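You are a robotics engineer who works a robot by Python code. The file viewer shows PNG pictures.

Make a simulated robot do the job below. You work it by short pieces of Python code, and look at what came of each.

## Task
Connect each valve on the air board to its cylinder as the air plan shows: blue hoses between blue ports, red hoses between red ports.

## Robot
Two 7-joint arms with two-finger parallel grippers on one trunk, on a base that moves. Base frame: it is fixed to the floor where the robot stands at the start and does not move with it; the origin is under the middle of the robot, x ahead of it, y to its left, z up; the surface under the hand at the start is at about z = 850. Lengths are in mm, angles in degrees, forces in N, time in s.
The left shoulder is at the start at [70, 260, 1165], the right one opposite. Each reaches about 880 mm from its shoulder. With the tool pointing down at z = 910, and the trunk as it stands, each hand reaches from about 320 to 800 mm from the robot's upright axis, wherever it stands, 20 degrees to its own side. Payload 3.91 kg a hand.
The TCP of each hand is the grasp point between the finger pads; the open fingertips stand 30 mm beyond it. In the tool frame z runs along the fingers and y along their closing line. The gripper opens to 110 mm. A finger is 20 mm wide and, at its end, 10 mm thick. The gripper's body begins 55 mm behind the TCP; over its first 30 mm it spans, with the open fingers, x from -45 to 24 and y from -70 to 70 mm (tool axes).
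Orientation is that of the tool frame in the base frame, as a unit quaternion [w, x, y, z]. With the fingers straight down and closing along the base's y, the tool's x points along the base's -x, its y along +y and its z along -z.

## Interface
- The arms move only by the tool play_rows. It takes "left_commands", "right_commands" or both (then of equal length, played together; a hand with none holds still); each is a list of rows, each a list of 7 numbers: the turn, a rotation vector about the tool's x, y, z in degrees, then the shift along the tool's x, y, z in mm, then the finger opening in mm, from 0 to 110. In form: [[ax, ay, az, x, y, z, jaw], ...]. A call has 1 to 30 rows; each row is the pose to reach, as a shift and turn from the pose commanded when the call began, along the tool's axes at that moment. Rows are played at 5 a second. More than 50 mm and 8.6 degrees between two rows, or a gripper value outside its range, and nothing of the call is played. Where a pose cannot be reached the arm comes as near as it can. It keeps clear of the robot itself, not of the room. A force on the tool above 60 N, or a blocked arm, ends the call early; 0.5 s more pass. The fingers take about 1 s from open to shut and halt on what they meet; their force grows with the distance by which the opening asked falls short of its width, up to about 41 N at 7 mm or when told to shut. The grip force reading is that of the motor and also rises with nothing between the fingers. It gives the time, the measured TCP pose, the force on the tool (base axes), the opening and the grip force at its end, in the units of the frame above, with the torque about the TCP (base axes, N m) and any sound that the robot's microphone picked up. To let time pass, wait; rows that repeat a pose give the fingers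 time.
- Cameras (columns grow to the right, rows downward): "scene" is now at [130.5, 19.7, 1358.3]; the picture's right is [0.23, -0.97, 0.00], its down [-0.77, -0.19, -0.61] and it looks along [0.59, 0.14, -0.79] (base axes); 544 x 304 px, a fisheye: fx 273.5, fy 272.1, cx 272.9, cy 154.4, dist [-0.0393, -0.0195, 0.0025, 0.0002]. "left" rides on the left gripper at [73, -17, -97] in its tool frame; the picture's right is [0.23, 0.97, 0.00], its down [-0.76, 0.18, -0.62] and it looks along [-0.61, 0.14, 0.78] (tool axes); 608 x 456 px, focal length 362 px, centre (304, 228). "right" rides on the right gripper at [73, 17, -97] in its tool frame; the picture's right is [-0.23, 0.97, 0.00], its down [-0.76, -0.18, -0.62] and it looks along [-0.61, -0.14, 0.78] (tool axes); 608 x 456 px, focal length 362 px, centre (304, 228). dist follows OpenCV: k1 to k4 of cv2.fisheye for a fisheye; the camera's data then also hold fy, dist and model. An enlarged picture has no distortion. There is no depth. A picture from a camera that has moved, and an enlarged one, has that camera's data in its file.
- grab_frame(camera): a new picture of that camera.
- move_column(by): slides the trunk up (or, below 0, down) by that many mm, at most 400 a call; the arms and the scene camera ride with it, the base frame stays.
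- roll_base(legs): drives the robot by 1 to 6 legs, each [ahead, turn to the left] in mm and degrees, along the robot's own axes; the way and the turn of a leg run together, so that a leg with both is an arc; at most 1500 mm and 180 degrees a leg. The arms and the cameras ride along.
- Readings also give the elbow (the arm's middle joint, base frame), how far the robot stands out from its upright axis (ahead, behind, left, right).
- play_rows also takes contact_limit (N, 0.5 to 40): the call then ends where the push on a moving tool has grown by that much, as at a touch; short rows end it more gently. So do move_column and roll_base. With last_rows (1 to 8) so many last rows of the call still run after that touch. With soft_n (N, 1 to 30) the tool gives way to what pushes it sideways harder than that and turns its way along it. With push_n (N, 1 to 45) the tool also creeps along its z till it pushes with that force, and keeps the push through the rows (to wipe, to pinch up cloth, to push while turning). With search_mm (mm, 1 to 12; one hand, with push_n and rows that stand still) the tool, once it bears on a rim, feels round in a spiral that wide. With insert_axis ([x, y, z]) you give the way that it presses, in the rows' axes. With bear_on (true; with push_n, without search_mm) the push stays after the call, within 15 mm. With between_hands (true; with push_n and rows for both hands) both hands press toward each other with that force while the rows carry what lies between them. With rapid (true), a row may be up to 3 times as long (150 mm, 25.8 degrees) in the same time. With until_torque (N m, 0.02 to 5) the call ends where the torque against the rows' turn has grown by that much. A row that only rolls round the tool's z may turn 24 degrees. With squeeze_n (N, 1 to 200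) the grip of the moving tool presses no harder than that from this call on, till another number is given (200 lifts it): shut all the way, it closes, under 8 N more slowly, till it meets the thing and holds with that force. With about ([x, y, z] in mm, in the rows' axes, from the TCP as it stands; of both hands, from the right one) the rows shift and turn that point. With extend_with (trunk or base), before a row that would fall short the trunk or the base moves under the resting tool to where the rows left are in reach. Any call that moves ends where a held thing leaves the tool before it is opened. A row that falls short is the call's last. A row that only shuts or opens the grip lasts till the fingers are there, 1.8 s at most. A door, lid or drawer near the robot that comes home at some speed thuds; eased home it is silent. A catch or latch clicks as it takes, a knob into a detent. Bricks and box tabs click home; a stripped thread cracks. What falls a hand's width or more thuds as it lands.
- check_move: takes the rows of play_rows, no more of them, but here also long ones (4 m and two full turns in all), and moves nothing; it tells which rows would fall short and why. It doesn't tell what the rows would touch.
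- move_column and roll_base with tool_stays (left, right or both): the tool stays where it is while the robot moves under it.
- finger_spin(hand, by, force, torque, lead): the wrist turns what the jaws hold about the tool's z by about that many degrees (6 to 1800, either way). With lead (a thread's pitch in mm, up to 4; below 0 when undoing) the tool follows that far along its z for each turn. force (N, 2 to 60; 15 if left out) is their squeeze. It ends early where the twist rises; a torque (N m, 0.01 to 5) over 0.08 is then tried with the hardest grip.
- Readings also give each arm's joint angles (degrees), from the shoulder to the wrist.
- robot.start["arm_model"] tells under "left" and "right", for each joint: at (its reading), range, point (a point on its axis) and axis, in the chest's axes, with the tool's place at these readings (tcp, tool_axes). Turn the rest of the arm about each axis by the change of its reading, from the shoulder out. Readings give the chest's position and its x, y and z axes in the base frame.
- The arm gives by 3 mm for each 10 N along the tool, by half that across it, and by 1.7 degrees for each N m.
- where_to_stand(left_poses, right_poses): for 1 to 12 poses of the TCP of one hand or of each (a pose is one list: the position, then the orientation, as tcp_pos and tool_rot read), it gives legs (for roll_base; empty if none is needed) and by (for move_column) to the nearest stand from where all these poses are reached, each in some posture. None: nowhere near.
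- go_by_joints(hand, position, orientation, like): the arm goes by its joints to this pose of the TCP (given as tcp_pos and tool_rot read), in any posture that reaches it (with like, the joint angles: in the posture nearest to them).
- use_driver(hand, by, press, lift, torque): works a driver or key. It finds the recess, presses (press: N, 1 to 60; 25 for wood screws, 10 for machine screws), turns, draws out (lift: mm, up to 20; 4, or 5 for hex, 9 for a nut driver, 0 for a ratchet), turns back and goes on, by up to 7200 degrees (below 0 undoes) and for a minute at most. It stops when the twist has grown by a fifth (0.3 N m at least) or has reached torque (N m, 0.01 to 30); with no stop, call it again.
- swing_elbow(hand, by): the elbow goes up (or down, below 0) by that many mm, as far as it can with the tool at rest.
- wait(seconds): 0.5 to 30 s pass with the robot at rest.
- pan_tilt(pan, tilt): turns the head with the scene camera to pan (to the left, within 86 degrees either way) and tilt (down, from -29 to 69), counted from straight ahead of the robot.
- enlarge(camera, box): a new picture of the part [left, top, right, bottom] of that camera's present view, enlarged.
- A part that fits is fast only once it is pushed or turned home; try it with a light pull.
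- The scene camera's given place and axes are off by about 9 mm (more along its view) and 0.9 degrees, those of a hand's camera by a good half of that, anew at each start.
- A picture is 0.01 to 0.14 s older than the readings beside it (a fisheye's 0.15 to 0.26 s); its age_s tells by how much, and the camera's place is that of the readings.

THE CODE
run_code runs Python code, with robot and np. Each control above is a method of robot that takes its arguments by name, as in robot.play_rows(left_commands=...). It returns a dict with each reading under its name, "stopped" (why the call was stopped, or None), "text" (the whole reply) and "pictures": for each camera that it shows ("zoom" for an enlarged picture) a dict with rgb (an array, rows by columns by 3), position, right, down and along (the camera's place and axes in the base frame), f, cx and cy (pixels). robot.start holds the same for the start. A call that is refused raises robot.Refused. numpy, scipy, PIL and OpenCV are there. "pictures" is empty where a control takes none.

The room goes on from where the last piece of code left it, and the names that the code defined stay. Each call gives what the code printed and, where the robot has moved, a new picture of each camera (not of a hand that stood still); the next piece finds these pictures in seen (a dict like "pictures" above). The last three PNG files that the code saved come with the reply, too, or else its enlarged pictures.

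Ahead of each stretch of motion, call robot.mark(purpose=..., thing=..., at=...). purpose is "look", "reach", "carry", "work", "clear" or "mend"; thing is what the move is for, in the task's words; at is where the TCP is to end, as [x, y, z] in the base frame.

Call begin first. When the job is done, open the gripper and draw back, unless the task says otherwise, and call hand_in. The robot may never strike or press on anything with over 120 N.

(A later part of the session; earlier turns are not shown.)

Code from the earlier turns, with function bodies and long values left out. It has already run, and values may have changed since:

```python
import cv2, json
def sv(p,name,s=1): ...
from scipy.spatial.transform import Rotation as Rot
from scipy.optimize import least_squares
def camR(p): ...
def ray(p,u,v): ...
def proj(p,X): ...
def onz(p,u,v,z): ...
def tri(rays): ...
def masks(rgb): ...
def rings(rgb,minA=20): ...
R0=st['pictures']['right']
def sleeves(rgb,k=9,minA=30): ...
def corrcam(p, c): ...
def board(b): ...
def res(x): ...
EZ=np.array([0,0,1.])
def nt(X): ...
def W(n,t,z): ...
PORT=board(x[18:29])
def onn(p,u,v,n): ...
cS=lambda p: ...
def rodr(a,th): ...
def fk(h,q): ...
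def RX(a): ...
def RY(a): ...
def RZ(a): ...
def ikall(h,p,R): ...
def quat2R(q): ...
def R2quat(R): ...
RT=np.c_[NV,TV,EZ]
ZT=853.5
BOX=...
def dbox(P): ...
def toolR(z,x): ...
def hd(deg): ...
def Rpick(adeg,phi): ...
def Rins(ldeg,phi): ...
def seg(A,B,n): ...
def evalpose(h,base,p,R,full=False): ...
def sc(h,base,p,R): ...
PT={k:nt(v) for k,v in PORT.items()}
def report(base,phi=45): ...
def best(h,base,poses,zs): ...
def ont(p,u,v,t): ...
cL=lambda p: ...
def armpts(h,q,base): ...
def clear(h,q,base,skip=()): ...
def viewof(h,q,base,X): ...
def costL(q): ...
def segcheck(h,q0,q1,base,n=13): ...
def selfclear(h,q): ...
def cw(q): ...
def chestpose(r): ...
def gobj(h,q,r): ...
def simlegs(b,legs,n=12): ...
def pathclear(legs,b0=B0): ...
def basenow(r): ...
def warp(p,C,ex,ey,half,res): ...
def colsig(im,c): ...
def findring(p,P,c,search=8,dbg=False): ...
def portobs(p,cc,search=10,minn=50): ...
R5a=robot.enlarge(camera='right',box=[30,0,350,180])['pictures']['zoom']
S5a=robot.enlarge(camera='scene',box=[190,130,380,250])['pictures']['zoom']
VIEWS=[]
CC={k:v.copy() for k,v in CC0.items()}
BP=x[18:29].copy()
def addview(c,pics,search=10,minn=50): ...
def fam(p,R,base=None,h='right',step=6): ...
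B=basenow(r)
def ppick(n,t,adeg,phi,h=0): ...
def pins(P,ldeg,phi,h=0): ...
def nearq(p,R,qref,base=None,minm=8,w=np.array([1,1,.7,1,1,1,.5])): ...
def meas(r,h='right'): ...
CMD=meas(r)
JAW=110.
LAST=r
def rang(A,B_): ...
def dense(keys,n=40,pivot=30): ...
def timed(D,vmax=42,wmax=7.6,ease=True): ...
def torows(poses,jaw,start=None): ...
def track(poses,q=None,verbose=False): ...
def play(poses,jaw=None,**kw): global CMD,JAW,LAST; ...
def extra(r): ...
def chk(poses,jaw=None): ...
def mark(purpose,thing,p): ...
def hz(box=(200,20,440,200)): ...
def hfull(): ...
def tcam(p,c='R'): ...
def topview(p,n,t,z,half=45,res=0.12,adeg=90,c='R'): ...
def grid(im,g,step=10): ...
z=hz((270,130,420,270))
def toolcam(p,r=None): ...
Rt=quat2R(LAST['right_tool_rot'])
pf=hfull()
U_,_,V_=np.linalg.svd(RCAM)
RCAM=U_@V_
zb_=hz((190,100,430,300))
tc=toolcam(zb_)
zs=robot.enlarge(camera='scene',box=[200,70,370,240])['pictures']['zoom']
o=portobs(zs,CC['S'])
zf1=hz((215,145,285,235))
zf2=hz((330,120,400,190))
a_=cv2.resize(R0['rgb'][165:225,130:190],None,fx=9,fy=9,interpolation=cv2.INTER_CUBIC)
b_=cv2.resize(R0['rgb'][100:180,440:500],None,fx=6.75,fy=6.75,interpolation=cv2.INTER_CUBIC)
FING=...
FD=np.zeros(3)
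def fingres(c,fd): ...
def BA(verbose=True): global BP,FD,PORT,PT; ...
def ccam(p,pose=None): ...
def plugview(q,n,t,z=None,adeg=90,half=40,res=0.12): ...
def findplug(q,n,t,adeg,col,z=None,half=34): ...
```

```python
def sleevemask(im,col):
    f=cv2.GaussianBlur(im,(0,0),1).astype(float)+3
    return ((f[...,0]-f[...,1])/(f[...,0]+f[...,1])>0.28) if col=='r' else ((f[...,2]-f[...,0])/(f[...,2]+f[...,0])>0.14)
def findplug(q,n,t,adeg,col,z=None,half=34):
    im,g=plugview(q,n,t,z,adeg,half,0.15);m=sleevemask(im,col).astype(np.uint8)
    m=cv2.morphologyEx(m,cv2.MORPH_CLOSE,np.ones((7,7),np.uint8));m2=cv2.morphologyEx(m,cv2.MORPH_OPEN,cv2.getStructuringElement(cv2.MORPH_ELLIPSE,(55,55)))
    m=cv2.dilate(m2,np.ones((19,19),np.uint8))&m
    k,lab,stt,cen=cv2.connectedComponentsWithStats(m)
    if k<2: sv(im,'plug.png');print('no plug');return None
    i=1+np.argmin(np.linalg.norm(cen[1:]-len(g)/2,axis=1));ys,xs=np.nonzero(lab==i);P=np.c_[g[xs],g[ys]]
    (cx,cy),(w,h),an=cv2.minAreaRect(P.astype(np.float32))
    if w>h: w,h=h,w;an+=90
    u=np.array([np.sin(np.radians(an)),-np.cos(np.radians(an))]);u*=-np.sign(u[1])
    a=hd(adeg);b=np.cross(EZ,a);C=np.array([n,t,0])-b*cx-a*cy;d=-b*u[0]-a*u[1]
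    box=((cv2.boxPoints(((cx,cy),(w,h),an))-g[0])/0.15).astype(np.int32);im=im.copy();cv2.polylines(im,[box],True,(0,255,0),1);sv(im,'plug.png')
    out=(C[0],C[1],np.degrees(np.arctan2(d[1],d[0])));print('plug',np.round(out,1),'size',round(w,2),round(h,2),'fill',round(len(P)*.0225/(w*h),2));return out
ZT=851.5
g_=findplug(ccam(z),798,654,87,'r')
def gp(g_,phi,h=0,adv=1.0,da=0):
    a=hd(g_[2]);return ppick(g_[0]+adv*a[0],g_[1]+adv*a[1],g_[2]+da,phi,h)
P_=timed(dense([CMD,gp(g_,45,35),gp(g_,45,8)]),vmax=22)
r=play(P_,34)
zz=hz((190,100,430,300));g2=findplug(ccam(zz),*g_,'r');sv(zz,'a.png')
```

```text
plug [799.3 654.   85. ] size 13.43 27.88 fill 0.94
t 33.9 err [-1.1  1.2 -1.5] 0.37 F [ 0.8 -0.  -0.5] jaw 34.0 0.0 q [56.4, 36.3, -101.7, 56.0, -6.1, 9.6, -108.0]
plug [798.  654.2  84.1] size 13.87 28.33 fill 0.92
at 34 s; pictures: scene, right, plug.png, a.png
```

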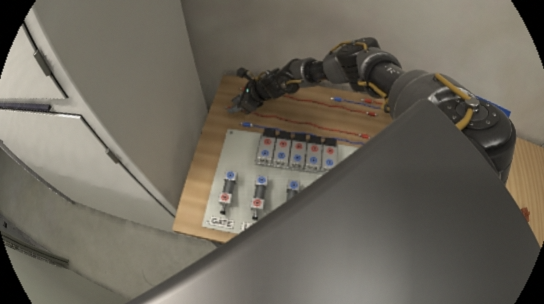

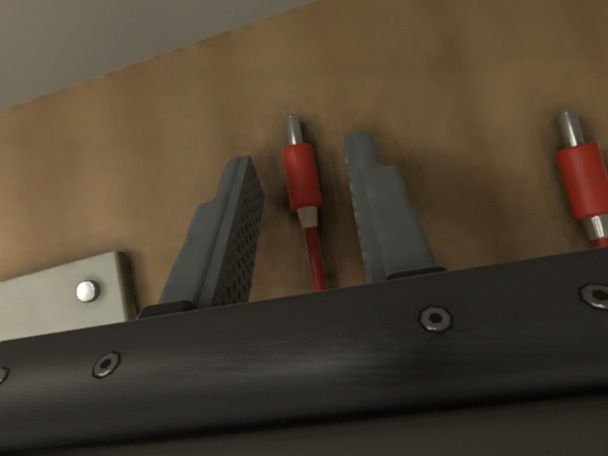

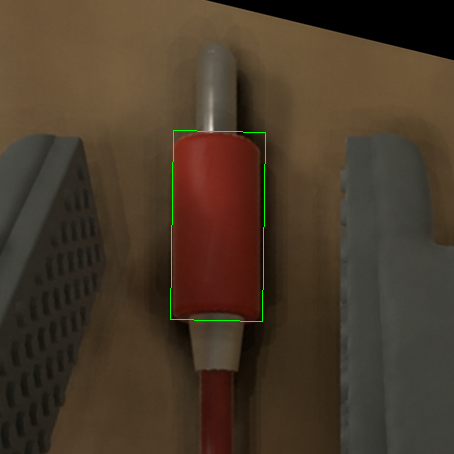

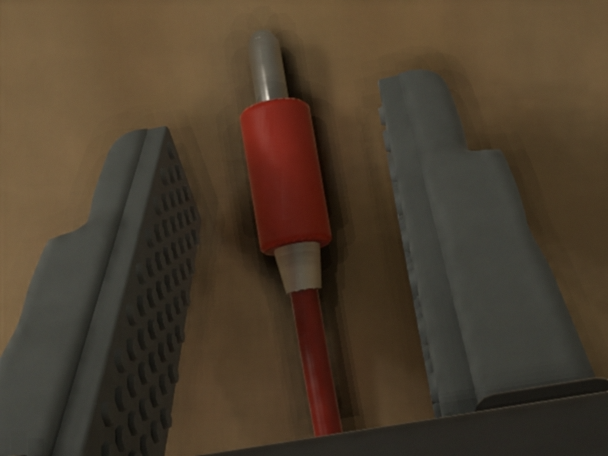

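```python
g3=(798.3,654.1,85.2)
P_=[gp(g3,45,h) for h in (6,4.3,3,2,1,0,-1,-2,-3,-4)]
c0=CMD
r=play(P_,30,contact_limit=2.5)
print(r['text']);print(meas(r)[0],gp(g3,45,0)[0])
```

```text
OFF/STOP stopped in row 10 (right hand): the force on the tool changed by as much as was asked; the commanded pose now lies on the row's line, as far along as the tool got [-0.5  0.2  1.2] 0.4
   > stopped in row 10 (right hand): the force on the tool changed by as much as was asked; the commanded pose now lies on the row's line, as far along as the tool got
t 36.4 err [-0.5  0.2  1.2] 0.38 F [-0.1  0.1  0.1] jaw 30.4 0.1 q [55.6, 35.4, -101.6, 54.0, -5.5, 10.6, -108.2]
time_s: 36.4
left_tcp_pos: [-128.0, 629.6, 537.3]
left_tool_rot: [-0.013, -0.493, 0.869, 0.023]
left_wrist_force: [0.2, 0.4, -0.4]
left_wrist_torque: [0.01, 0.0, -0.01]
left_gripper_width: 110.0
left_grasp_force: 0.0
left_joint angles: [-2.9, -2.8, -1.4, 15.9, 6.0, -13.0, -0.4]
left_elbow: [-145.5, 595.3, 1039.3]
right_tcp_pos: [614.1, 811.7, 877.0]
right_tool_rot: [-0.293, 0.596, 0.704, 0.25]
right_wrist_force: [-0.1, 0.1, 0.1]
right_wrist_torque: [-0.03, 0.0, 0.01]
right_gripper_width: 30.4
right_grasp_force: 0.1
right_joint angles: [55.6, 35.4, -101.6, 54.0, -5.5, 10.6, -108.2]
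right_elbow: [582.1, 458.4, 1226.2]
right joints allow a turn about the tool's z of: [360.0, -90.0]
trunk travel left (down, up): [-925.0, 15.0]
robot x, y, heading: [16.3, 399.5, 59.5]
stands out: [693.0, 284.0, 323.0, 525.0]
chest position: [18.2, 401.9, 1415.7]
chest axes: [[0.5082, 0.8612, 0.0001], [-0.8612, 0.5082, 0.0], [0.0, -0.0001, 1.0]]
head pan, tilt: [-35.9, 60.0]
stopped in row 10 (right hand): the force on the tool changed by as much as was asked; the commanded pose now lies on the row's line, as far along as the tool got
[796.1 634.2 877. ] [796.6 634.  879.8]
at 36 s; pictures: scene, right
```

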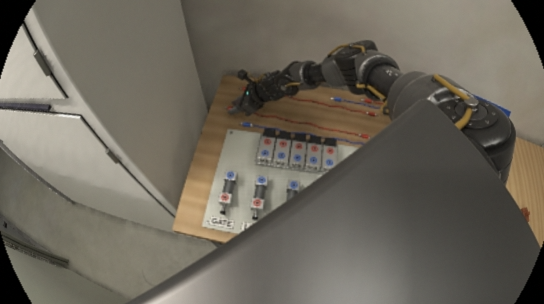

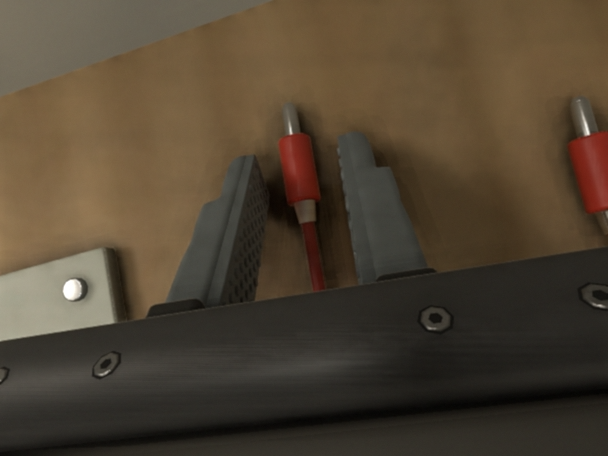

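```python
CMD=gp(g3,45,-2.6); ZT=849.3
REF_touch=hz((220,80,380,260)); print(findplug(ccam(REF_touch),*g3,'r'))
def play(poses,jaw=None,**kw):
    global CMD,JAW,LAST
    jaw=np.broadcast_to(JAW if jaw is None else jaw,len(poses))
    for i in range(0,len(poses),30):
        seg_=poses[i:i+30];c0=CMD
        r=robot.play_rows(right_commands=torows(seg_,jaw[i:i+30]),**kw);LAST=r
        m=meas(r);tgt=seg_[-1];JAW=float(jaw[i:i+30][-1])
        if r['stopped'] and 'lies on the row' in r['stopped'] and 'last_rows' not in kw:
            D=dense([c0]+list(seg_),10);CMD=min(D,key=lambda a:np.linalg.norm(a[0]-m[0])+3*rang(a[1],m[1]));print('TOUCH',r['stopped'][:18],'short by',tgt[0]-CMD[0]);break
        if r['stopped'] or np.linalg.norm(m[0]-tgt[0])>9 or rang(m[1],tgt[1])>2.5 or 'push_n' in kw:
            CMD=m;print('OFF/STOP',r['stopped'],m[0]-tgt[0],round(rang(m[1],tgt[1]),1));break
        CMD=tgt
    print('t',r['time_s'],'err',m[0]-CMD[0],round(rang(m[1],CMD[1]),2),'F',RT.T@np.array(r['right_wrist_force']),'jaw',r['right_gripper_width'],r['right_grasp_force'],'q',r['right_joint angles'])
    extra(r);return r
def sh(d,pose=None): p,R=pose or CMD; return (p+np.array(d,float),R)
mark('carry','red hose for V1',CMD[0]+[0,0,60])
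r=play([CMD],0)
REF_grip=hz((220,80,380,260)); GRIPPOSE=CMD
r=play(timed(dense([CMD,sh([0,0,60])]),vmax=25))
zz=hz((220,80,380,260));sv(np.hstack([REF_touch['rgb'],REF_grip['rgb'],zz['rgb']]),'a.png')
```

```text
plug [797.6 654.9  83.6] size 14.0 28.66 fill 0.92
(np.float64(797.5850001514876), np.float64(654.9454188930474), np.float64(83.58646006584168))
t 37.2 err [-0.5  0.1 -0.1] 0.38 F [-0.7 -0.2  1.3] jaw 10.9 41.1 q [55.6, 35.5, -101.6, 54.1, -5.5, 10.6, -108.2]
t 38.4 err [ 0.3  1.  -0.4] 0.23 F [-1.2 -0.6  0.2] jaw 10.9 41.0 q [61.5, 42.0, -101.1, 67.8, -10.6, 4.4, -106.5]
at 38 s; pictures: scene, right, plug.png, a.png
```

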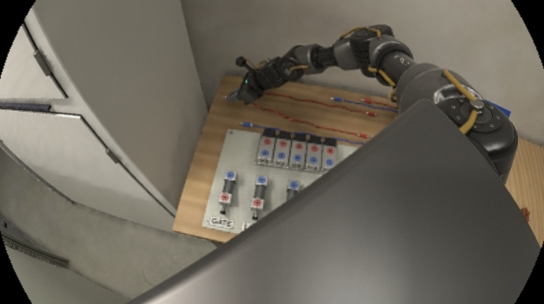

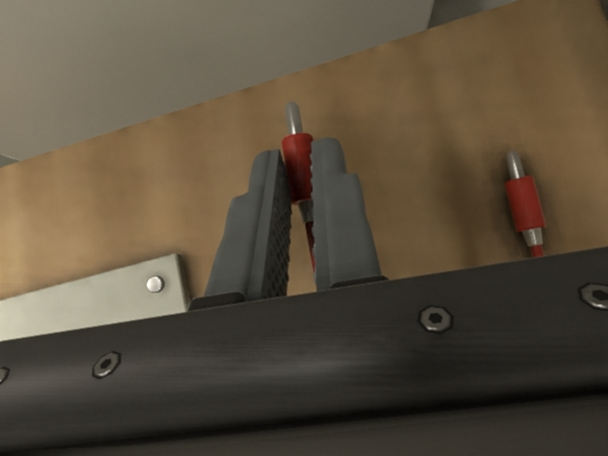

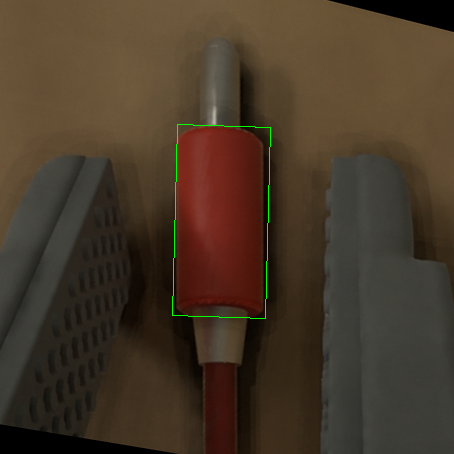

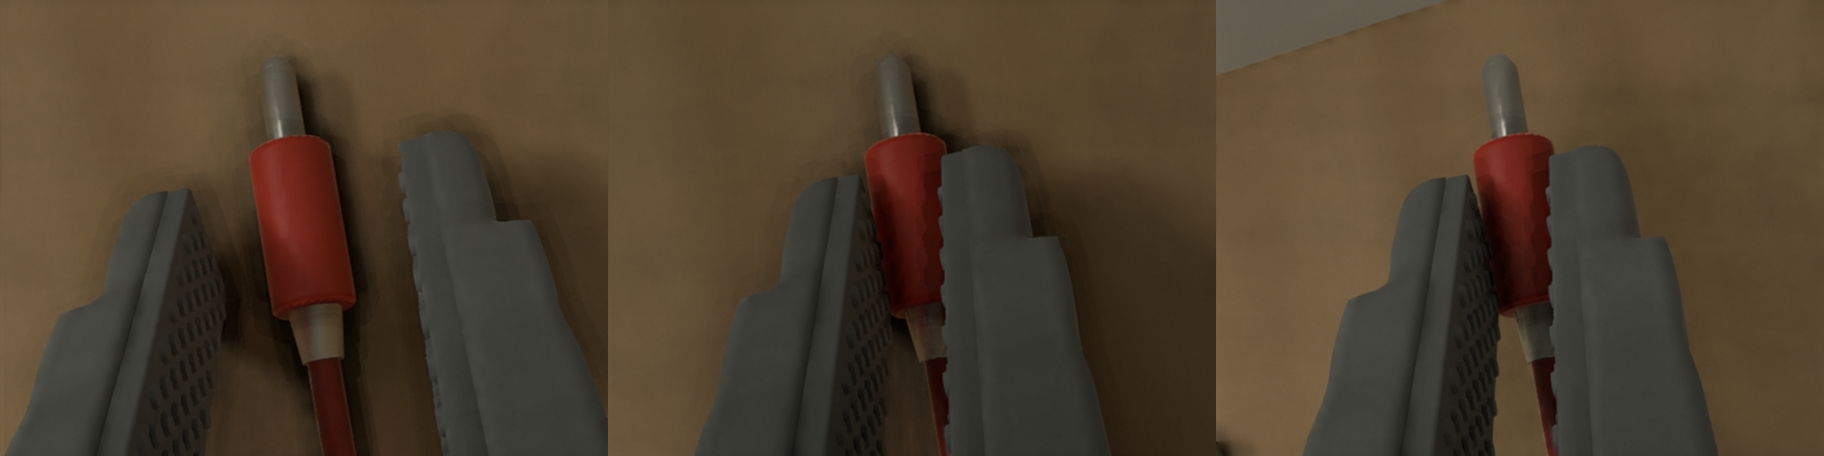

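```python
def plugframe(phi):
    c,s=np.cos(np.radians(phi)),np.sin(np.radians(phi));return np.array([s,0,c]),np.array([c,0,-s])
def inhand(p,phi,col,du=6.3):
    a,u=plugframe(phi);ey=np.array([0,1.,0]);C=np.array([0,0,30.]);C=C+u*((np.array([-10,0,30.])-C)@u+du)
    im,g=warp(toolcam(p),C,ey,-a,36,0.12);m=sleevemask(im,col);i0=len(g)//2
    prof=m[:,i0-14:i0+14].mean(1)>0.5; run=np.convolve(prof,np.ones(60),'valid'); j=np.argmax(run>=58)
    while not prof[j]: j+=1
    # the near rim of the front face stands 6.5 mm nearer to the camera
    cam=toolcam(p)['position'];X=C-a*g[j];d=X-cam;X=cam+d*((C+6.2*u-cam)@u)/(d@u);sf=(X-C)@a
    row=m[j+28:j+36].mean(0)>0.5;k=i0
    while row[k] and k>0:k-=1
    yl=g[k]; return dict(phi=phi,a=a,u=u,face=C+a*sf,tip=C+a*(sf+15),sf=sf,yl=yl,col=col,im=im,g=g)
def drawplug(im,q,H,color=(0,255,0)):
    a,u=H['a'],H['u'];v=np.cross(a,u);th=np.linspace(0,2*np.pi,40)
    for s_,r_ in ((0,6.5),(-26,6.5),(12.5,3),(15,1.6)):
        P=H['face']+a*s_+r_*(np.outer(np.cos(th),u)+np.outer(np.sin(th),v));cv2.polylines(im,[np.round((proj(q,P)-0.5)*8).astype(np.int32)],True,color,1,cv2.LINE_AA,3)
    return im
H=inhand(zz,45,'r');print(H['sf'],H['yl'],H['tip'])
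sv(np.hstack([cv2.resize(grid(H['im'],H['g']),(456,456)),drawplug(zz['rgb'].copy(),toolcam(zz),H)]),'a.png',1.4)
def pin(P,l,H,h):
    R=Rins(l,H['phi']);return np.array(P,float)+[0,0,h]-R@H['tip'],R
def rollpath(p0,p1,sign,lift=0,n=60,e0=0.0,e1=1.0):
    """fingertip from p0 to p1, tool z by the shortest arc, roll about z in the given sense"""
    z0,z1=p0[1][:,2],p1[1][:,2];ax=np.cross(z0,z1);an=np.arctan2(np.linalg.norm(ax),z0@z1);ax=ax/(np.linalg.norm(ax)+1e-12)
    Rz=(rodr(ax,an)@p0[1]).T@p1[1];ro=np.arctan2(Rz[1,0],Rz[0,0])
    if sign*ro<0 and sign!=0: ro+=sign*2*np.pi
    f0=p0[0]+30*z0;f1=p1[0]+30*z1;out=[]
    for s in np.linspace(0,1,n):
        e=np.clip((s-e0)/(e1-e0),0,1);R=rodr(ax,an*e)@p0[1]@RZ(np.array(np.degrees(ro*e)));out.append((f0+(f1-f0)*s+[0,0,lift*np.sin(np.pi*s)]-30*R[:,2],R))
    return out
tgt_=pin(PT['vr0'],270,H,22)
for sgn in (1,-1):
    P_=timed(rollpath(CMD,tgt_,sgn,lift=35));print(sgn,P_[len(P_)//2][1][:,0]);track(P_);print(chk(P_))
```

```text
11.768146108322236 -6.360000000000632 [18.4  0.  49.5]
1 [ 1.  -0.1 -0.1]
rows 25 worst margin (np.float64(7.672466944391601), 21) jump 11 clear (np.float64(34.72371970624977), 'valve', 24) end q [  73.9   61.9 -134.   111.2   11.3  -13.9   68. ]
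every row is in reach
-1 [-1.  -0.1 -0.1]
rows 26 worst margin (np.float64(0.0), 10) jump 336 clear (np.float64(34.768690087521236), 'valve', 25) end q [ 20.4  64.3 -56.2 111.  -21.5 -14.6  56. ]
right hand would fall short: row 12, 13, 14, 15, 16, 17, 18, 19, 20, 21, 22, 23, 24, 25 (row 12: joint 3, 7 at its end (1 is at the shoulder); short by 5.0 mm and 4.0 degrees; another posture of the arm reaches the last pose; with extend_with the robot looks for a place from which the rows are in reach)
at 38 s; pictures: scene, a.png
```

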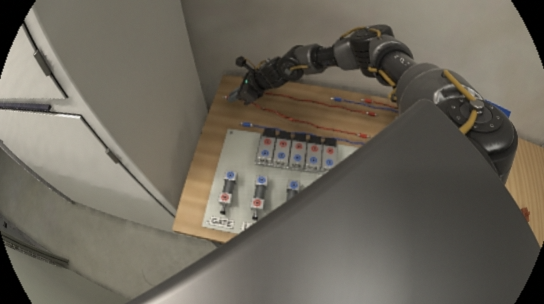

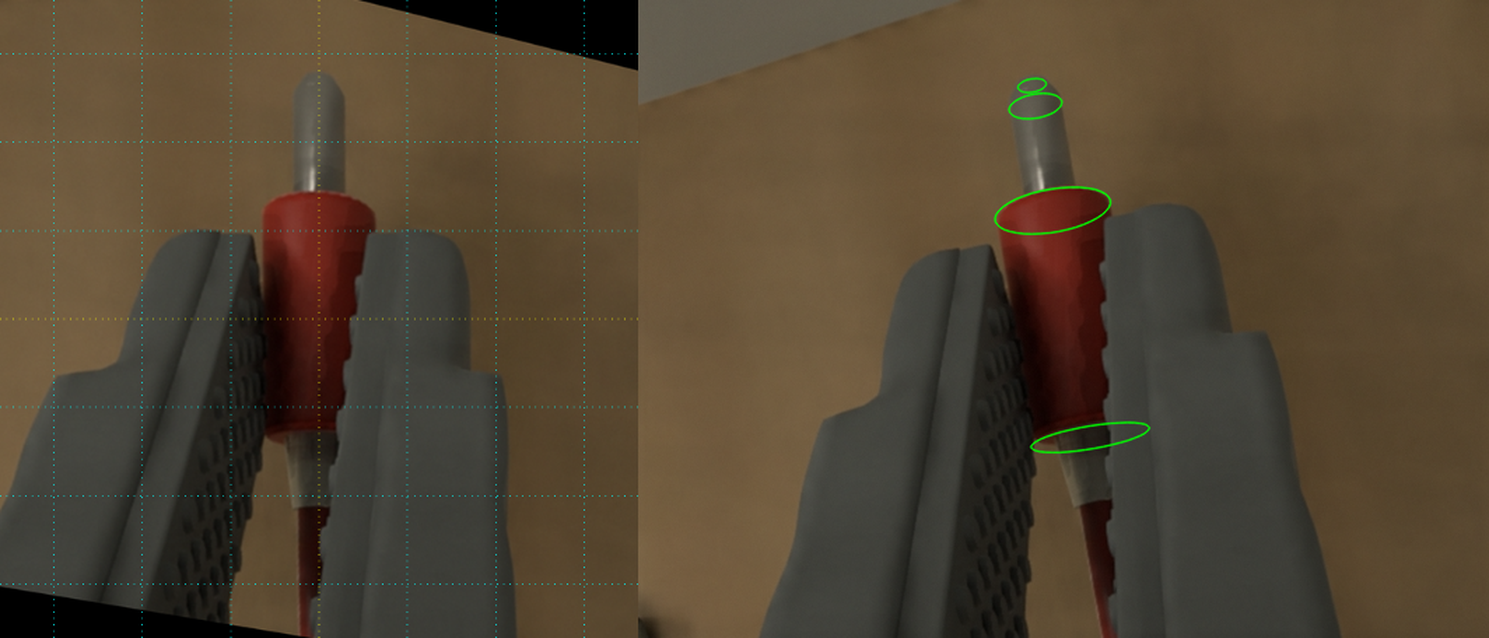

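```python
P_=timed(rollpath(CMD,tgt_,1,lift=35))
mark('carry','red hose to V1',pin(PT['vr0'],270,H,-15)[0])
r=play(P_)
zz=hz((200,30,400,260));im=drawplug(zz['rgb'].copy(),toolcam(zz),H)
zs=robot.enlarge(camera='scene',box=[230,100,350,190])['pictures']['zoom']
sv(im,'a.png',1.5);sv(zs,'b.png',1.5)
```

```text
t 43.8 err [0.2 0.6 1.3] 0.2 F [-0.7 -0.4  0.7] jaw 10.9 41.1 q [30.4, 66.4, -71.6, 111.8, -14.4, -14.8, 58.3]
at 44 s; pictures: scene, right, a.png, b.png
```

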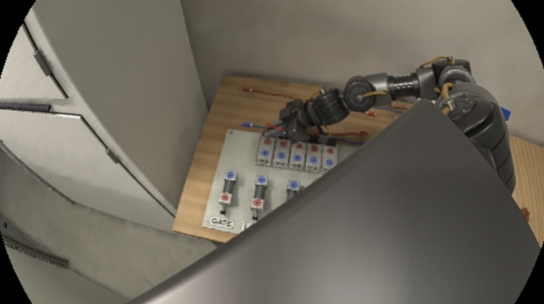

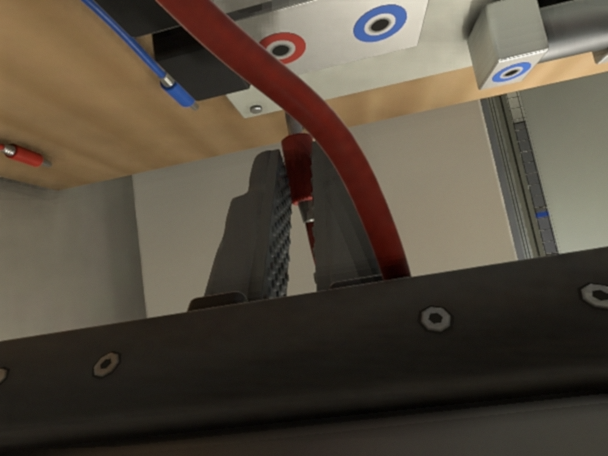

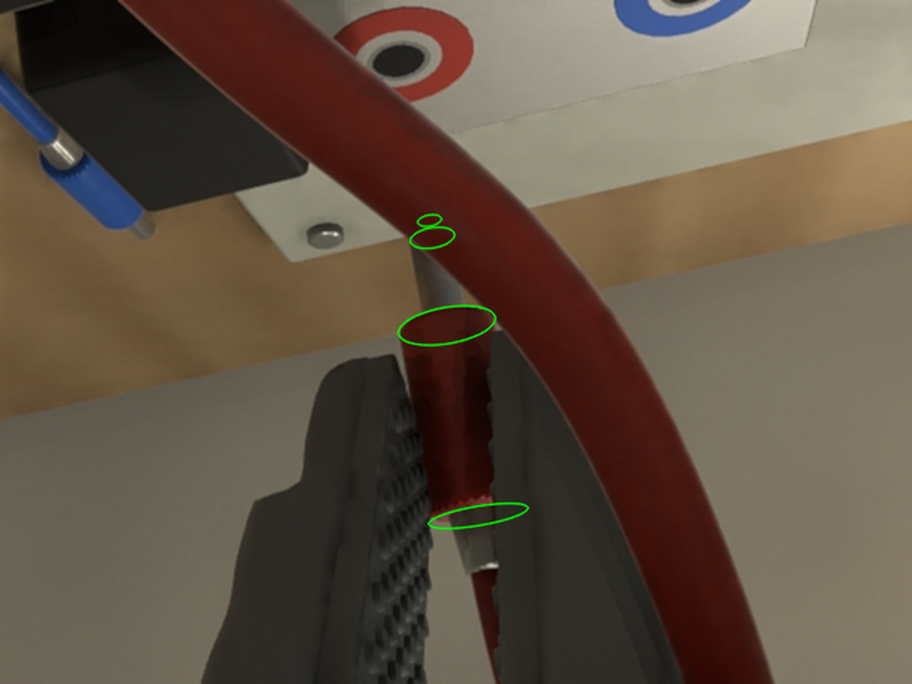

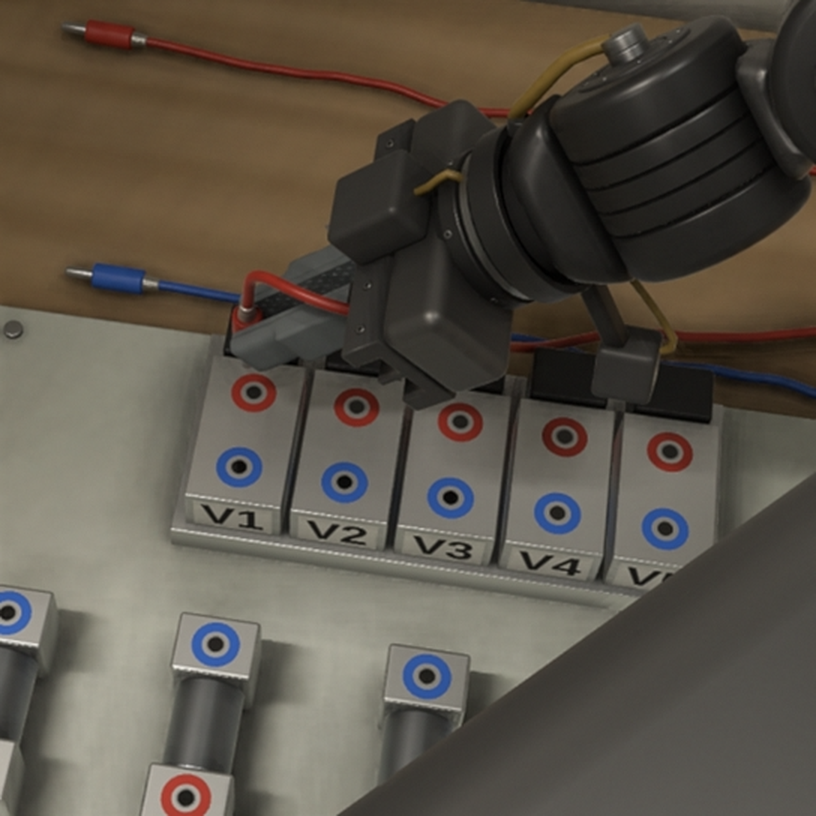

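```python
def basecam(q):
    q=dict(q)
    for k in ('position','right','down','along'): q[k]=RT@q[k]
    return q
def locate(keys=None,minn=36,verbose=True,search=9):
    """tool pose in the board's map from the rings that the hand camera sees"""
    m=meas(LAST);pose=(CMD[0],m[1]);pf=hfull();ob=[]
    for k in (keys or PT):
        q=ccam(pf,pose)
        if (PT[k]-q['position'])@q['along']<40: continue
        u,v=proj(q,PT[k])[0]
        if not(8<u<600 and 2<v<300): continue
        s_=max(34,362*30/np.linalg.norm(PT[k]-q['position']));u=np.clip(u,s_,608-s_);v=np.clip(v,s_*.75,456-s_*.75)
        z=hz((u-s_,v-s_*.75,u+s_,v+s_*.75));qz=basecam(ccam(z,pose));f=findring(qz,PORT[k],k[1],search)
        if f and f['n']>=minn and abs(f['r']-10)<0.8: ob.append((k,z,proj(qz,f['X'])[0],f))
    if not ob: print('no rings');return None
    def res(x):
        ps=(pose[0]+x[:3],Rot.from_rotvec(np.radians(x[3:])).as_matrix()@pose[1])
        return np.concatenate([x[:3]/[4,4,1.5],x[3:]/0.12]+[(proj(ccam(z,ps),PT[k])[0]-uv)/(z['f']/362*(0.12 if f['n']>60 else 0.3)) for k,z,uv,f in ob])
    s=least_squares(res,np.zeros(6),loss='soft_l1');x=s.x;sd=np.sqrt(np.diag(np.linalg.inv(s.jac.T@s.jac)))
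    if verbose: print('rings',[(k,f['n'],round(f['r'],2),np.round(f['d'],1).tolist()) for k,z,uv,f in ob],'\n  off',np.round(x,2).tolist(),'sd',np.round(sd[:3],2).tolist(),'cost',round(s.cost,1))
    global LASTOB;LASTOB=ob
    return (pose[0]+x[:3],Rot.from_rotvec(np.radians(x[3:])).as_matrix()@pose[1])
ps=locate()
print('tip - port',ps[0]+ps[1]@H['tip']-PT['vr0'],'axis',np.round(ps[1]@H['a'],3).tolist())
zz=hz((220,80,380,260));print(inhand(zz,45,'r')['sf'])
o=portobs(zs,CC['S']);print(len(o),np.mean([f['d'] for f in o.values()],0))
sv(np.zeros((8,8,3),np.uint8),'a.png')
```

```text
rings [('cb0', 71, np.float64(10.44), [1.5, -2.9]), ('vb0', 72, np.float64(10.37), [0.8, -2.5]), ('vr0', 44, np.float64(10.4), [0.5, -2.4])] 
  off [-0.57, 1.39, 0.78, -0.03, 0.01, 0.05] sd [0.12, 0.35, 0.27] cost 0.4
tip - port [-0.5  1.5 22.8] axis [0.0, 0.002, -1.0]
32.499788124833344
13 [ 1.1 -0.2]
at 44 s; pictures: a.png
```

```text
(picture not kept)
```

```python
mark('work','red hose into V1',pin(PT['vr0'],270,H,-15)[0])
e=ps[0]+ps[1]@H['tip']-PT['vr0']; Z0=sh(-e)   # commanded pose with the tip at the port's mouth
def ath(h): return sh([0,0,h],Z0)
r=play([ath(14),ath(7),ath(4)])
r=play([ath(h) for h in (2,0,-2,-4,-6)],contact_limit=6)
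print('h',CMD[0][2]-Z0[0][2])
zz=hz((200,30,400,260));sv(drawplug(zz['rgb'].copy(),toolcam(zz),H),'a.png',1.5)
```

```text
t 44.7 err [ 1.5 -0.1  1.4] 0.2 F [-0.5  0.1  0.5] jaw 10.9 41.3 q [28.9, 64.9, -72.0, 108.9, -12.6, -13.5, 56.2]
t 46.0 err [-0.7 -0.6  3.4] 0.33 F [ 1.  -0.9  3.8] jaw 10.9 41.3 q [29.7, 64.5, -74.7, 107.5, -10.4, -12.7, 55.6]
h -6.0
at 46 s; pictures: scene, right, a.png
```

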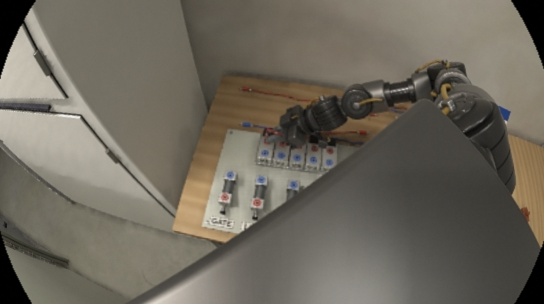

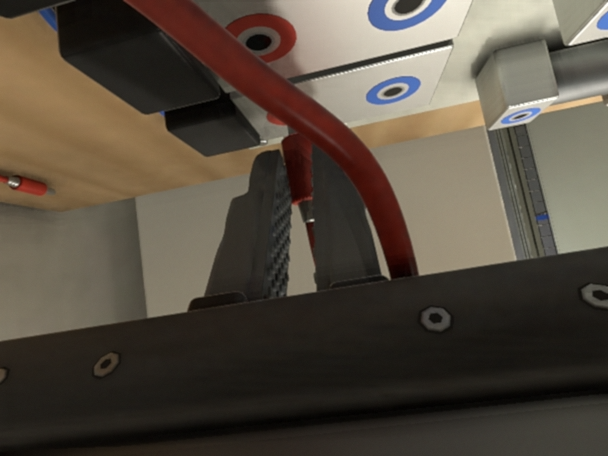

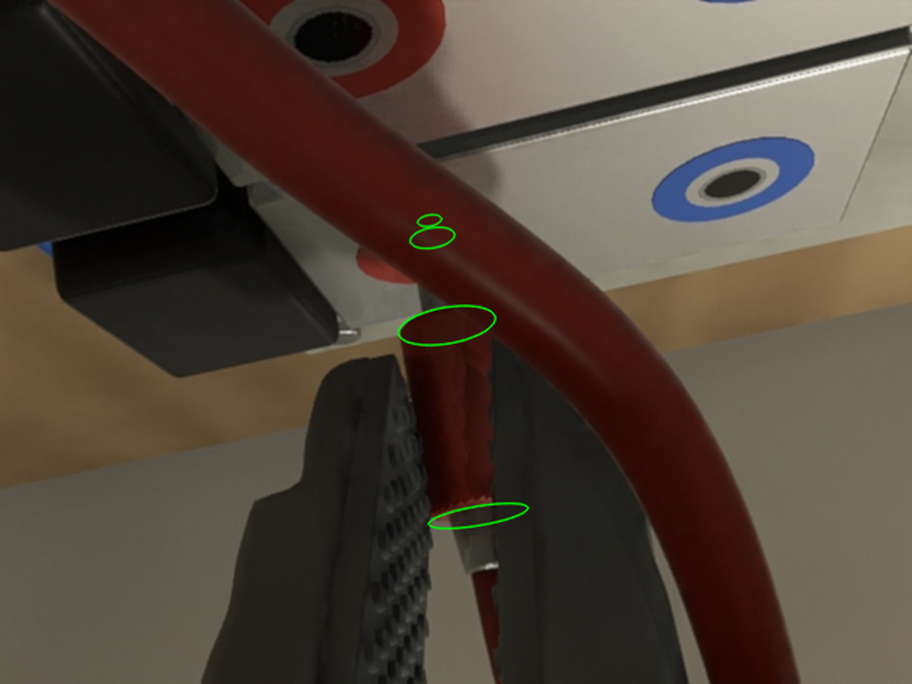

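```python
ps=locate(); print('tip - port',ps[0]+ps[1]@H['tip']-PT['vr0'])
zs=robot.enlarge(camera='scene',box=[240,110,330,178])['pictures']['zoom'];sv(zs,'a.png',1.5)
```

```text
rings [('cb0', 66, np.float64(10.1), [5.9, -9.8]), ('vb0', 72, np.float64(9.97), [2.1, -6.9]), ('vb1', 39, np.float64(9.92), [2.0, -4.6]), ('vr1', 42, np.float64(9.97), [0.1, -4.8])] 
  off [-1.01, 0.55, 2.97, 0.01, 0.02, 0.17] sd [0.08, 0.21, 0.14] cost 2.2
tip - port [-0.3 -0.8 -3.8]
at 46 s; pictures: a.png
```

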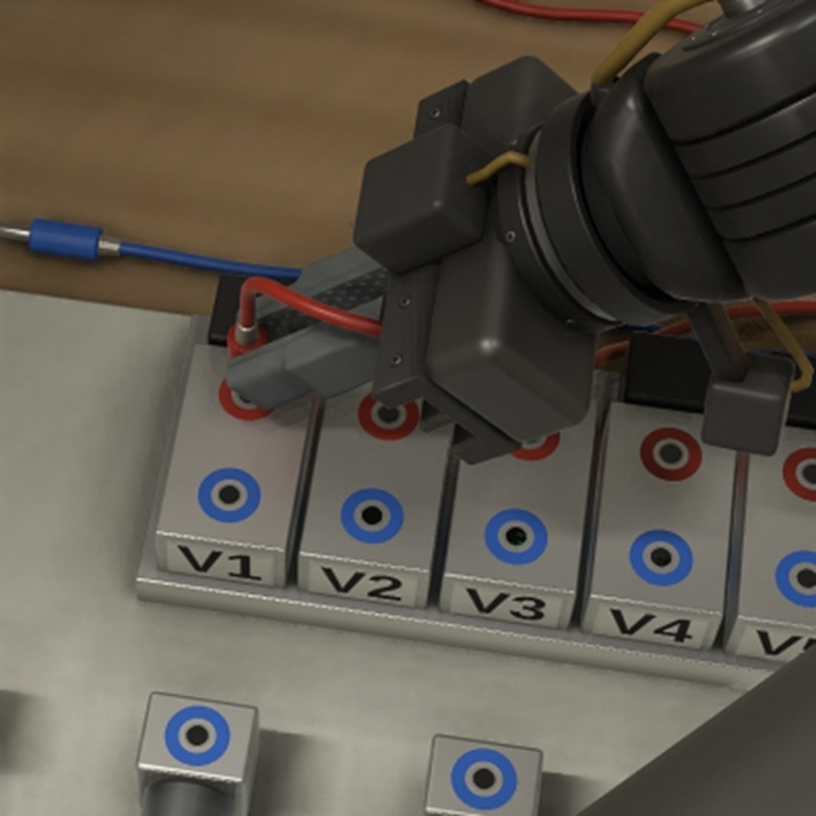

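```python
r=play([ath(h) for h in (-8.5,-11,-13,-15,-16.5,-18,-19.5,-21)],contact_limit=20)
print('h',CMD[0][2]-Z0[0][2])
ps=locate(); print('tip - port',ps[0]+ps[1]@H['tip']-PT['vr0'])
zz=hz((200,60,400,260));sv(drawplug(zz['rgb'].copy(),toolcam(zz),H),'a.png',1.5)
```

```text
t 47.8 err [-0.3 -1.1  8.6] 0.71 F [ 0.9 -4.9 16.1] jaw 10.6 41.0 q [28.8, 63.4, -74.8, 105.5, -9.1, -11.6, 54.4]
   > heard: snap
h -21.0
no rings
Traceback (most recent call last):
  File "code52", line 4, in <module>
    ps=locate(); print('tip - port',ps[0]+ps[1]@H['tip']-PT['vr0'])
                                    ~~^^^
TypeError: 'NoneType' object is not subscriptable
at 48 s; pictures: scene, right, 108_zoom.png, 109_zoom.png, 110_zoom.png
```

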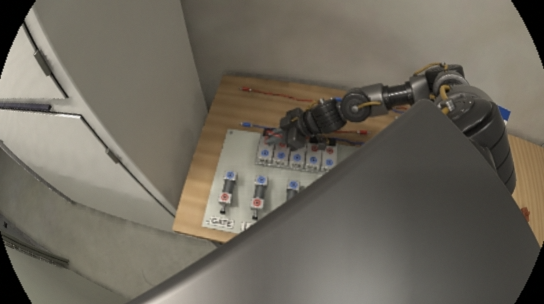

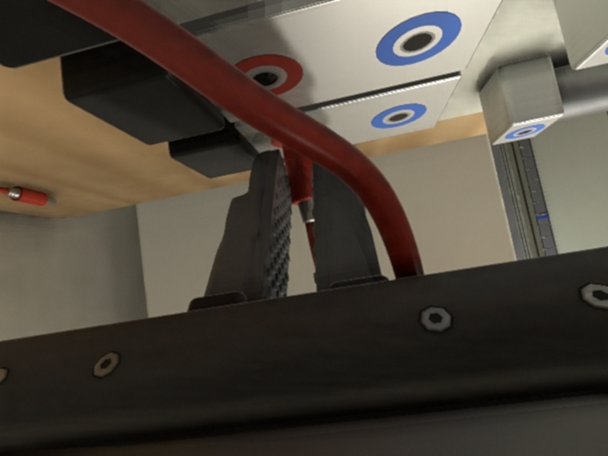

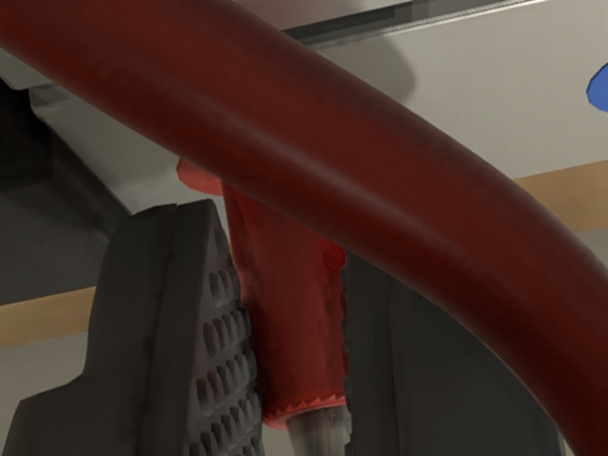

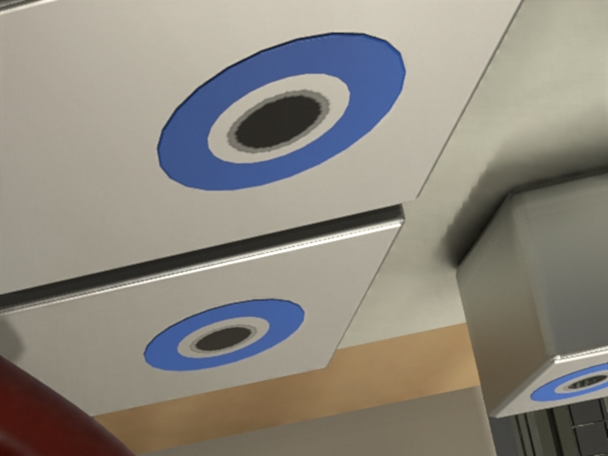

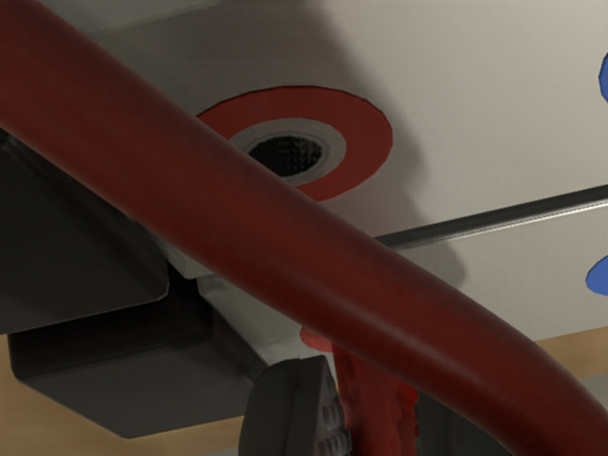

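```python
_locate=locate
def locate(**kw):
    global CMD
    c=CMD;m=meas(LAST)
    if np.linalg.norm(m[0]-c[0])>3.5: CMD=(m[0]+[0,0,-0.5],c[1])
    try: return _locate(**kw)
    finally: CMD=c
ps=locate(); print('tip - port',ps[0]+ps[1]@H['tip']-PT['vr0'])
zz=hz((200,60,400,260));sv(drawplug(zz['rgb'].copy(),toolcam(zz),H),'a.png',1.5)
```

```text
rings [('cb0', 72, np.float64(10.76), [-0.6, 2.0]), ('vb0', 72, np.float64(10.66), [0.3, 0.8]), ('vb1', 72, np.float64(10.6), [0.3, -0.1]), ('vr1', 40, np.float64(10.61), [0.8, -0.2])] 
  off [-0.59, 1.42, -0.74, -0.08, 0.03, 0.11] sd [0.06, 0.17, 0.1] cost 1.1
tip - port [ -0.2  -0.7 -14.2]
at 48 s; pictures: a.png
```

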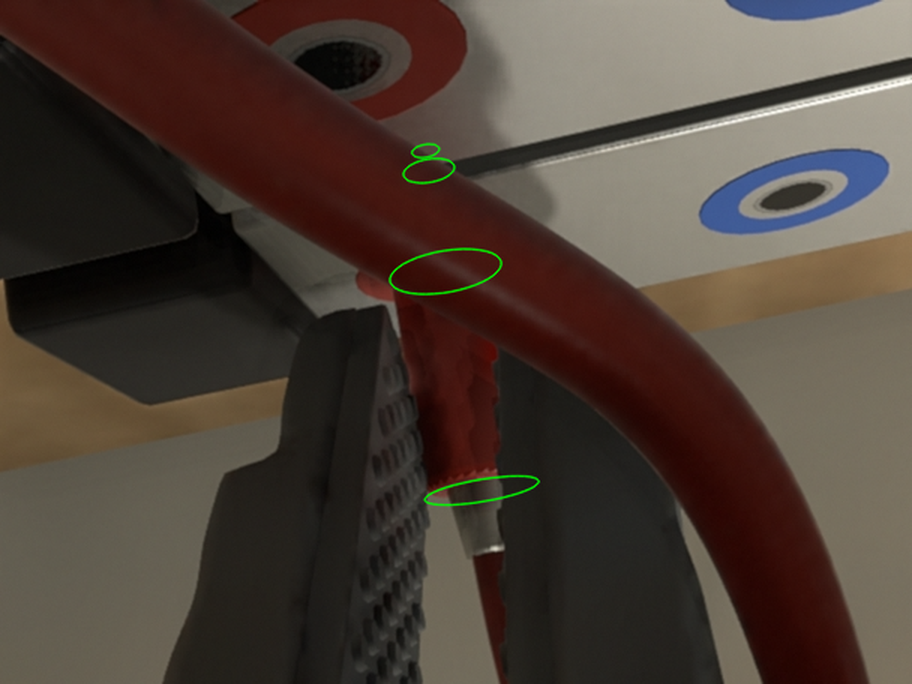

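```python
r=play([ath(-16),ath(-12.5),ath(-12),ath(-12),ath(-12)])
ps=locate(); print('tip - port',ps[0]+ps[1]@H['tip']-PT['vr0'])
sv(np.zeros((8,8,3),np.uint8),'a.png')
```

```text
t 48.9 err [-0.7  1.  -1.8] 0.32 F [ 0.4 -2.3 -5.1] jaw 10.6 41.1 q [29.3, 63.6, -74.6, 106.2, -10.5, -12.6, 55.1]
rings [('cb0', 72, np.float64(10.77), [-1.3, 3.4]), ('vb0', 72, np.float64(10.71), [0.1, 2.2]), ('vb1', 72, np.float64(10.69), [0.1, 1.1]), ('vr1', 46, np.float64(10.68), [1.0, 1.0])] 
  off [-0.63, 0.96, -1.22, 0.01, 0.01, 0.03] sd [0.06, 0.16, 0.1] cost 0.4
tip - port [ -0.1  -0.8 -14.2]
at 49 s; pictures: scene, a.png
```

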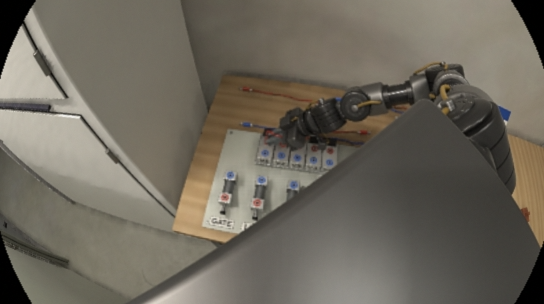

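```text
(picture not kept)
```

```python
def back(d,up=0,pose=None): p,R=pose or CMD; return (p-d*R[:,2]+[0,0,up],R)
mark('clear','red hose in V1',back(75,20,ath(-14))[0])
r=play([ath(-14.3),ath(-14.3)],[24,24])
r=play(timed(dense([CMD,back(30),back(75,20)]),vmax=28),26)
zs=robot.enlarge(camera='scene',box=[230,85,390,205])['pictures']['zoom'];sv(zs,'a.png',1.5)
```

```text
t 49.9 err [0.4 0.7 2.3] 0.4 F [-0.5 -0.2  0.4] jaw 23.8 0.0 q [29.1, 63.4, -74.6, 105.8, -10.0, -11.9, 54.9]
t 51.5 err [-0.3 -0.   0.6] 0.31 F [ 0.   0.5 -0.6] jaw 25.5 0.1 q [28.5, 76.9, -72.2, 119.1, -11.1, -11.7, 59.1]
at 52 s; pictures: scene, right, a.png
```

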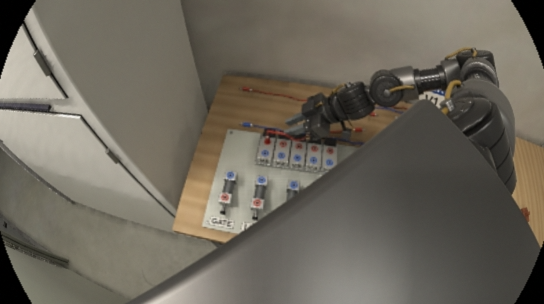

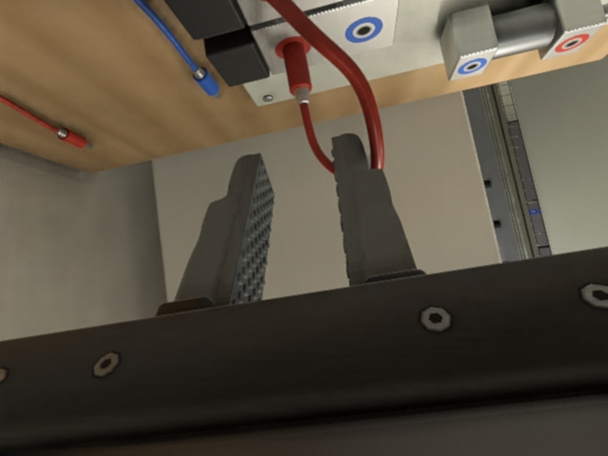

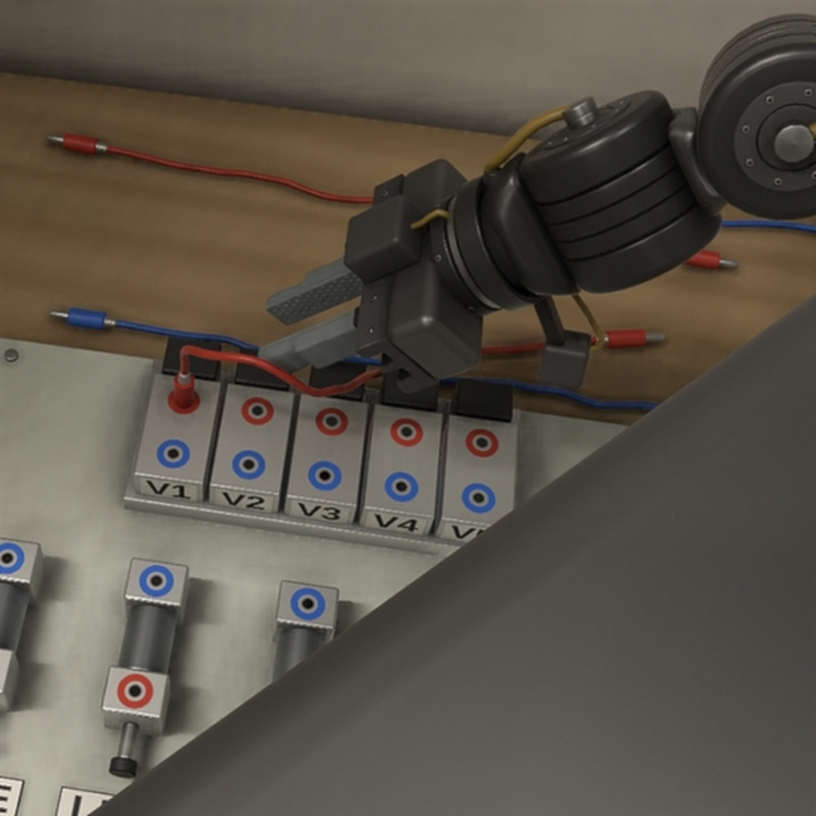

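```python
def scenecam(p):
    return tcam(p,'S')
ZT=849.5
tl=onz(scenecam(zs),628/1.5,339/1.5,ZT+6.5);tl2=onz(scenecam(zs),664/1.5,337/1.5,ZT+6.5);ang=np.degrees(np.arctan2(*(tl2-tl)[1::-1]));print(tl,ang)
BOX['valve']=([572,287,ZT],[697,531,902]);BOX['table']=([333,-416,ZT-30],[956,731,ZT]);BOX['cyl']=([425,205,ZT],[540,613,894]);BOX['board']=([362,167,ZT],[703,649,ZT+6])
BL=np.array([b[0] for b in BOX.values()],float);BH=np.array([b[1] for b in BOX.values()],float);BN=list(BOX)
for phi in (45,50):
    tg=ppick(tl[0],tl[1],ang,phi,45);fam(*tg,step=8)
    P_=timed(rollpath(CMD,tg,0,lift=35));track(P_);print(chk(P_))
    P2=timed(rollpath(CMD,tg,0,lift=35))+[ppick(tl[0],tl[1],ang,phi,h) for h in (20,0)];print(chk(P2))
```

```text
[780.5 206.2 856. ] -76.92661989889062
   [   6.1   27.5   10.    83.2  -45.2 -115.   -30.8] 0 112 [ 522.2  169.3 1086. ]
   [   3.6   33.4   -2.7   86.3  -16.  -112.4  -48. ] 2 112 [ 531.   139.4 1099.8]
   [ 35.   -6.2  54.9  75.2  79.1 -15.  168.9] 3 112 [ 500.6  424.7 1113.7]
   [   6.4   41.   -23.9   85.7   25.1 -112.9  -72. ] 2 99 [ 560.4  124.1 1124.9]
   [  10.9   43.9  -36.6   83.2   45.3 -115.   -83.9] 0 87 [ 580.2  129.  1138.3]
   [ 50.  -11.7  86.2  81.4  55.4   2.5 155.2] 11 112 [ 519.9  487.5 1173.2]
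   [ 61.2 -10.8 107.6  84.5  36.4  10.3 144. ] 12 112 [ 548.7  510.  1224.1]
   [ 73.9  -3.8 134.1  86.6   9.2  15.1 128. ] 12 112 [ 599.1  505.  1287.9]
   [  73.8   40.5 -135.7   76.   -76.5  -12.5   77.9] 7 112 [ 711.   288.3 1308.5]
rows 14 worst margin (np.float64(6.499821112070492), 6) jump 33 clear (np.float64(28.572648000060322), 'valve', 13) end q [  73.8   40.5 -135.7   76.   -76.5  -12.5   77.9]
every row is in reach
every row is in reach
   [   7.2   23.4   20.8   83.6  -57.  -115.   -28.4] 0 122 [ 512.7  186.7 1077.5]
   [   2.5   29.9    6.9   88.1  -23.4 -111.   -48. ] 4 119 [ 515.9  145.8 1089.3]
   [ 34.1  -4.4  52.8  77.   82.7 -22.5 165.9] 1 125 [ 506.3  414.2 1110.6]
   [ 37.5  -6.6  60.2  78.6  77.5 -17.5 163.2] 6 125 [ 508.   432.9 1122.5]
   [ 41.4  -8.4  68.3  80.2  71.6 -12.5 160. ] 12 125 [ 511.9  451.5 1137.4]
   [ 48.7 -10.3  82.5  82.8  60.8  -5.  153.8] 12 125 [ 524.1  478.8 1167.9]
   [ 59.7 -10.1 102.6  85.8  44.    3.3 144. ] 12 125 [ 550.5  503.7 1217.5]
   [ 74.1  -3.3 130.6  88.6  16.6  10.  128. ] 16 125 [ 603.   502.5 1290.8]
   [  72.1   46.8 -126.5   78.6  -77.5  -17.5   73.7] 6 125 [ 713.9  249.7 1311.3]
   [  79.9   40.9 -146.2   81.6  -66.1   -8.5   80. ] 0 125 [ 718.1  288.1 1336.5]
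rows 13 worst margin (np.float64(8.015984239511312), 8) jump 24 clear (np.float64(36.39478274641192), 'valve', 12) end q [  74.5   45.5 -131.9   79.4  -74.6  -15.    75.3]
every row is in reach
every row is in reach
at 52 s; pictures: scene
```

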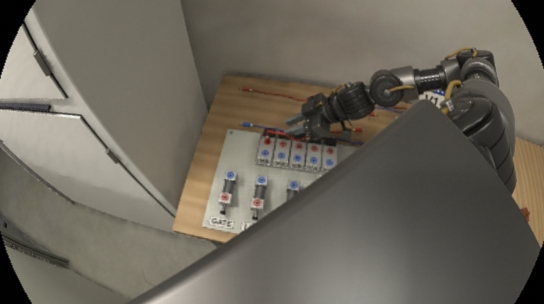

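```python
phi=47
print('clear at grip',clear('right',nearq(*ppick(tl[0],tl[1],ang,phi),np.array([74,43,-133,78,-75,-14,76]))[0],B,skip=['table']))
tg=ppick(tl[0],tl[1],ang,phi,35)
mark('reach','other plug of the red hose',ppick(tl[0],tl[1],ang,phi)[0])
r=play(timed(rollpath(CMD,tg,0,lift=35)),34)
zz=hz((210,80,410,290));g_=findplug(ccam(zz,(CMD[0],meas(LAST)[1])),tl[0],tl[1],ang,'r')
```

```text
clear at grip (np.float64(7.56873083583605), 'valve', np.int64(19))
t 54.8 err [-1.2 -1.3  1.7] 0.04 F [0.8 1.5 0.7] jaw 33.5 0.0 q [69.2, 44.2, -125.3, 75.5, -79.5, -18.4, 74.7]
plug [787.3 205.  -76.9] size 12.75 27.9 fill 0.96
at 55 s; pictures: scene, right, plug.png
```

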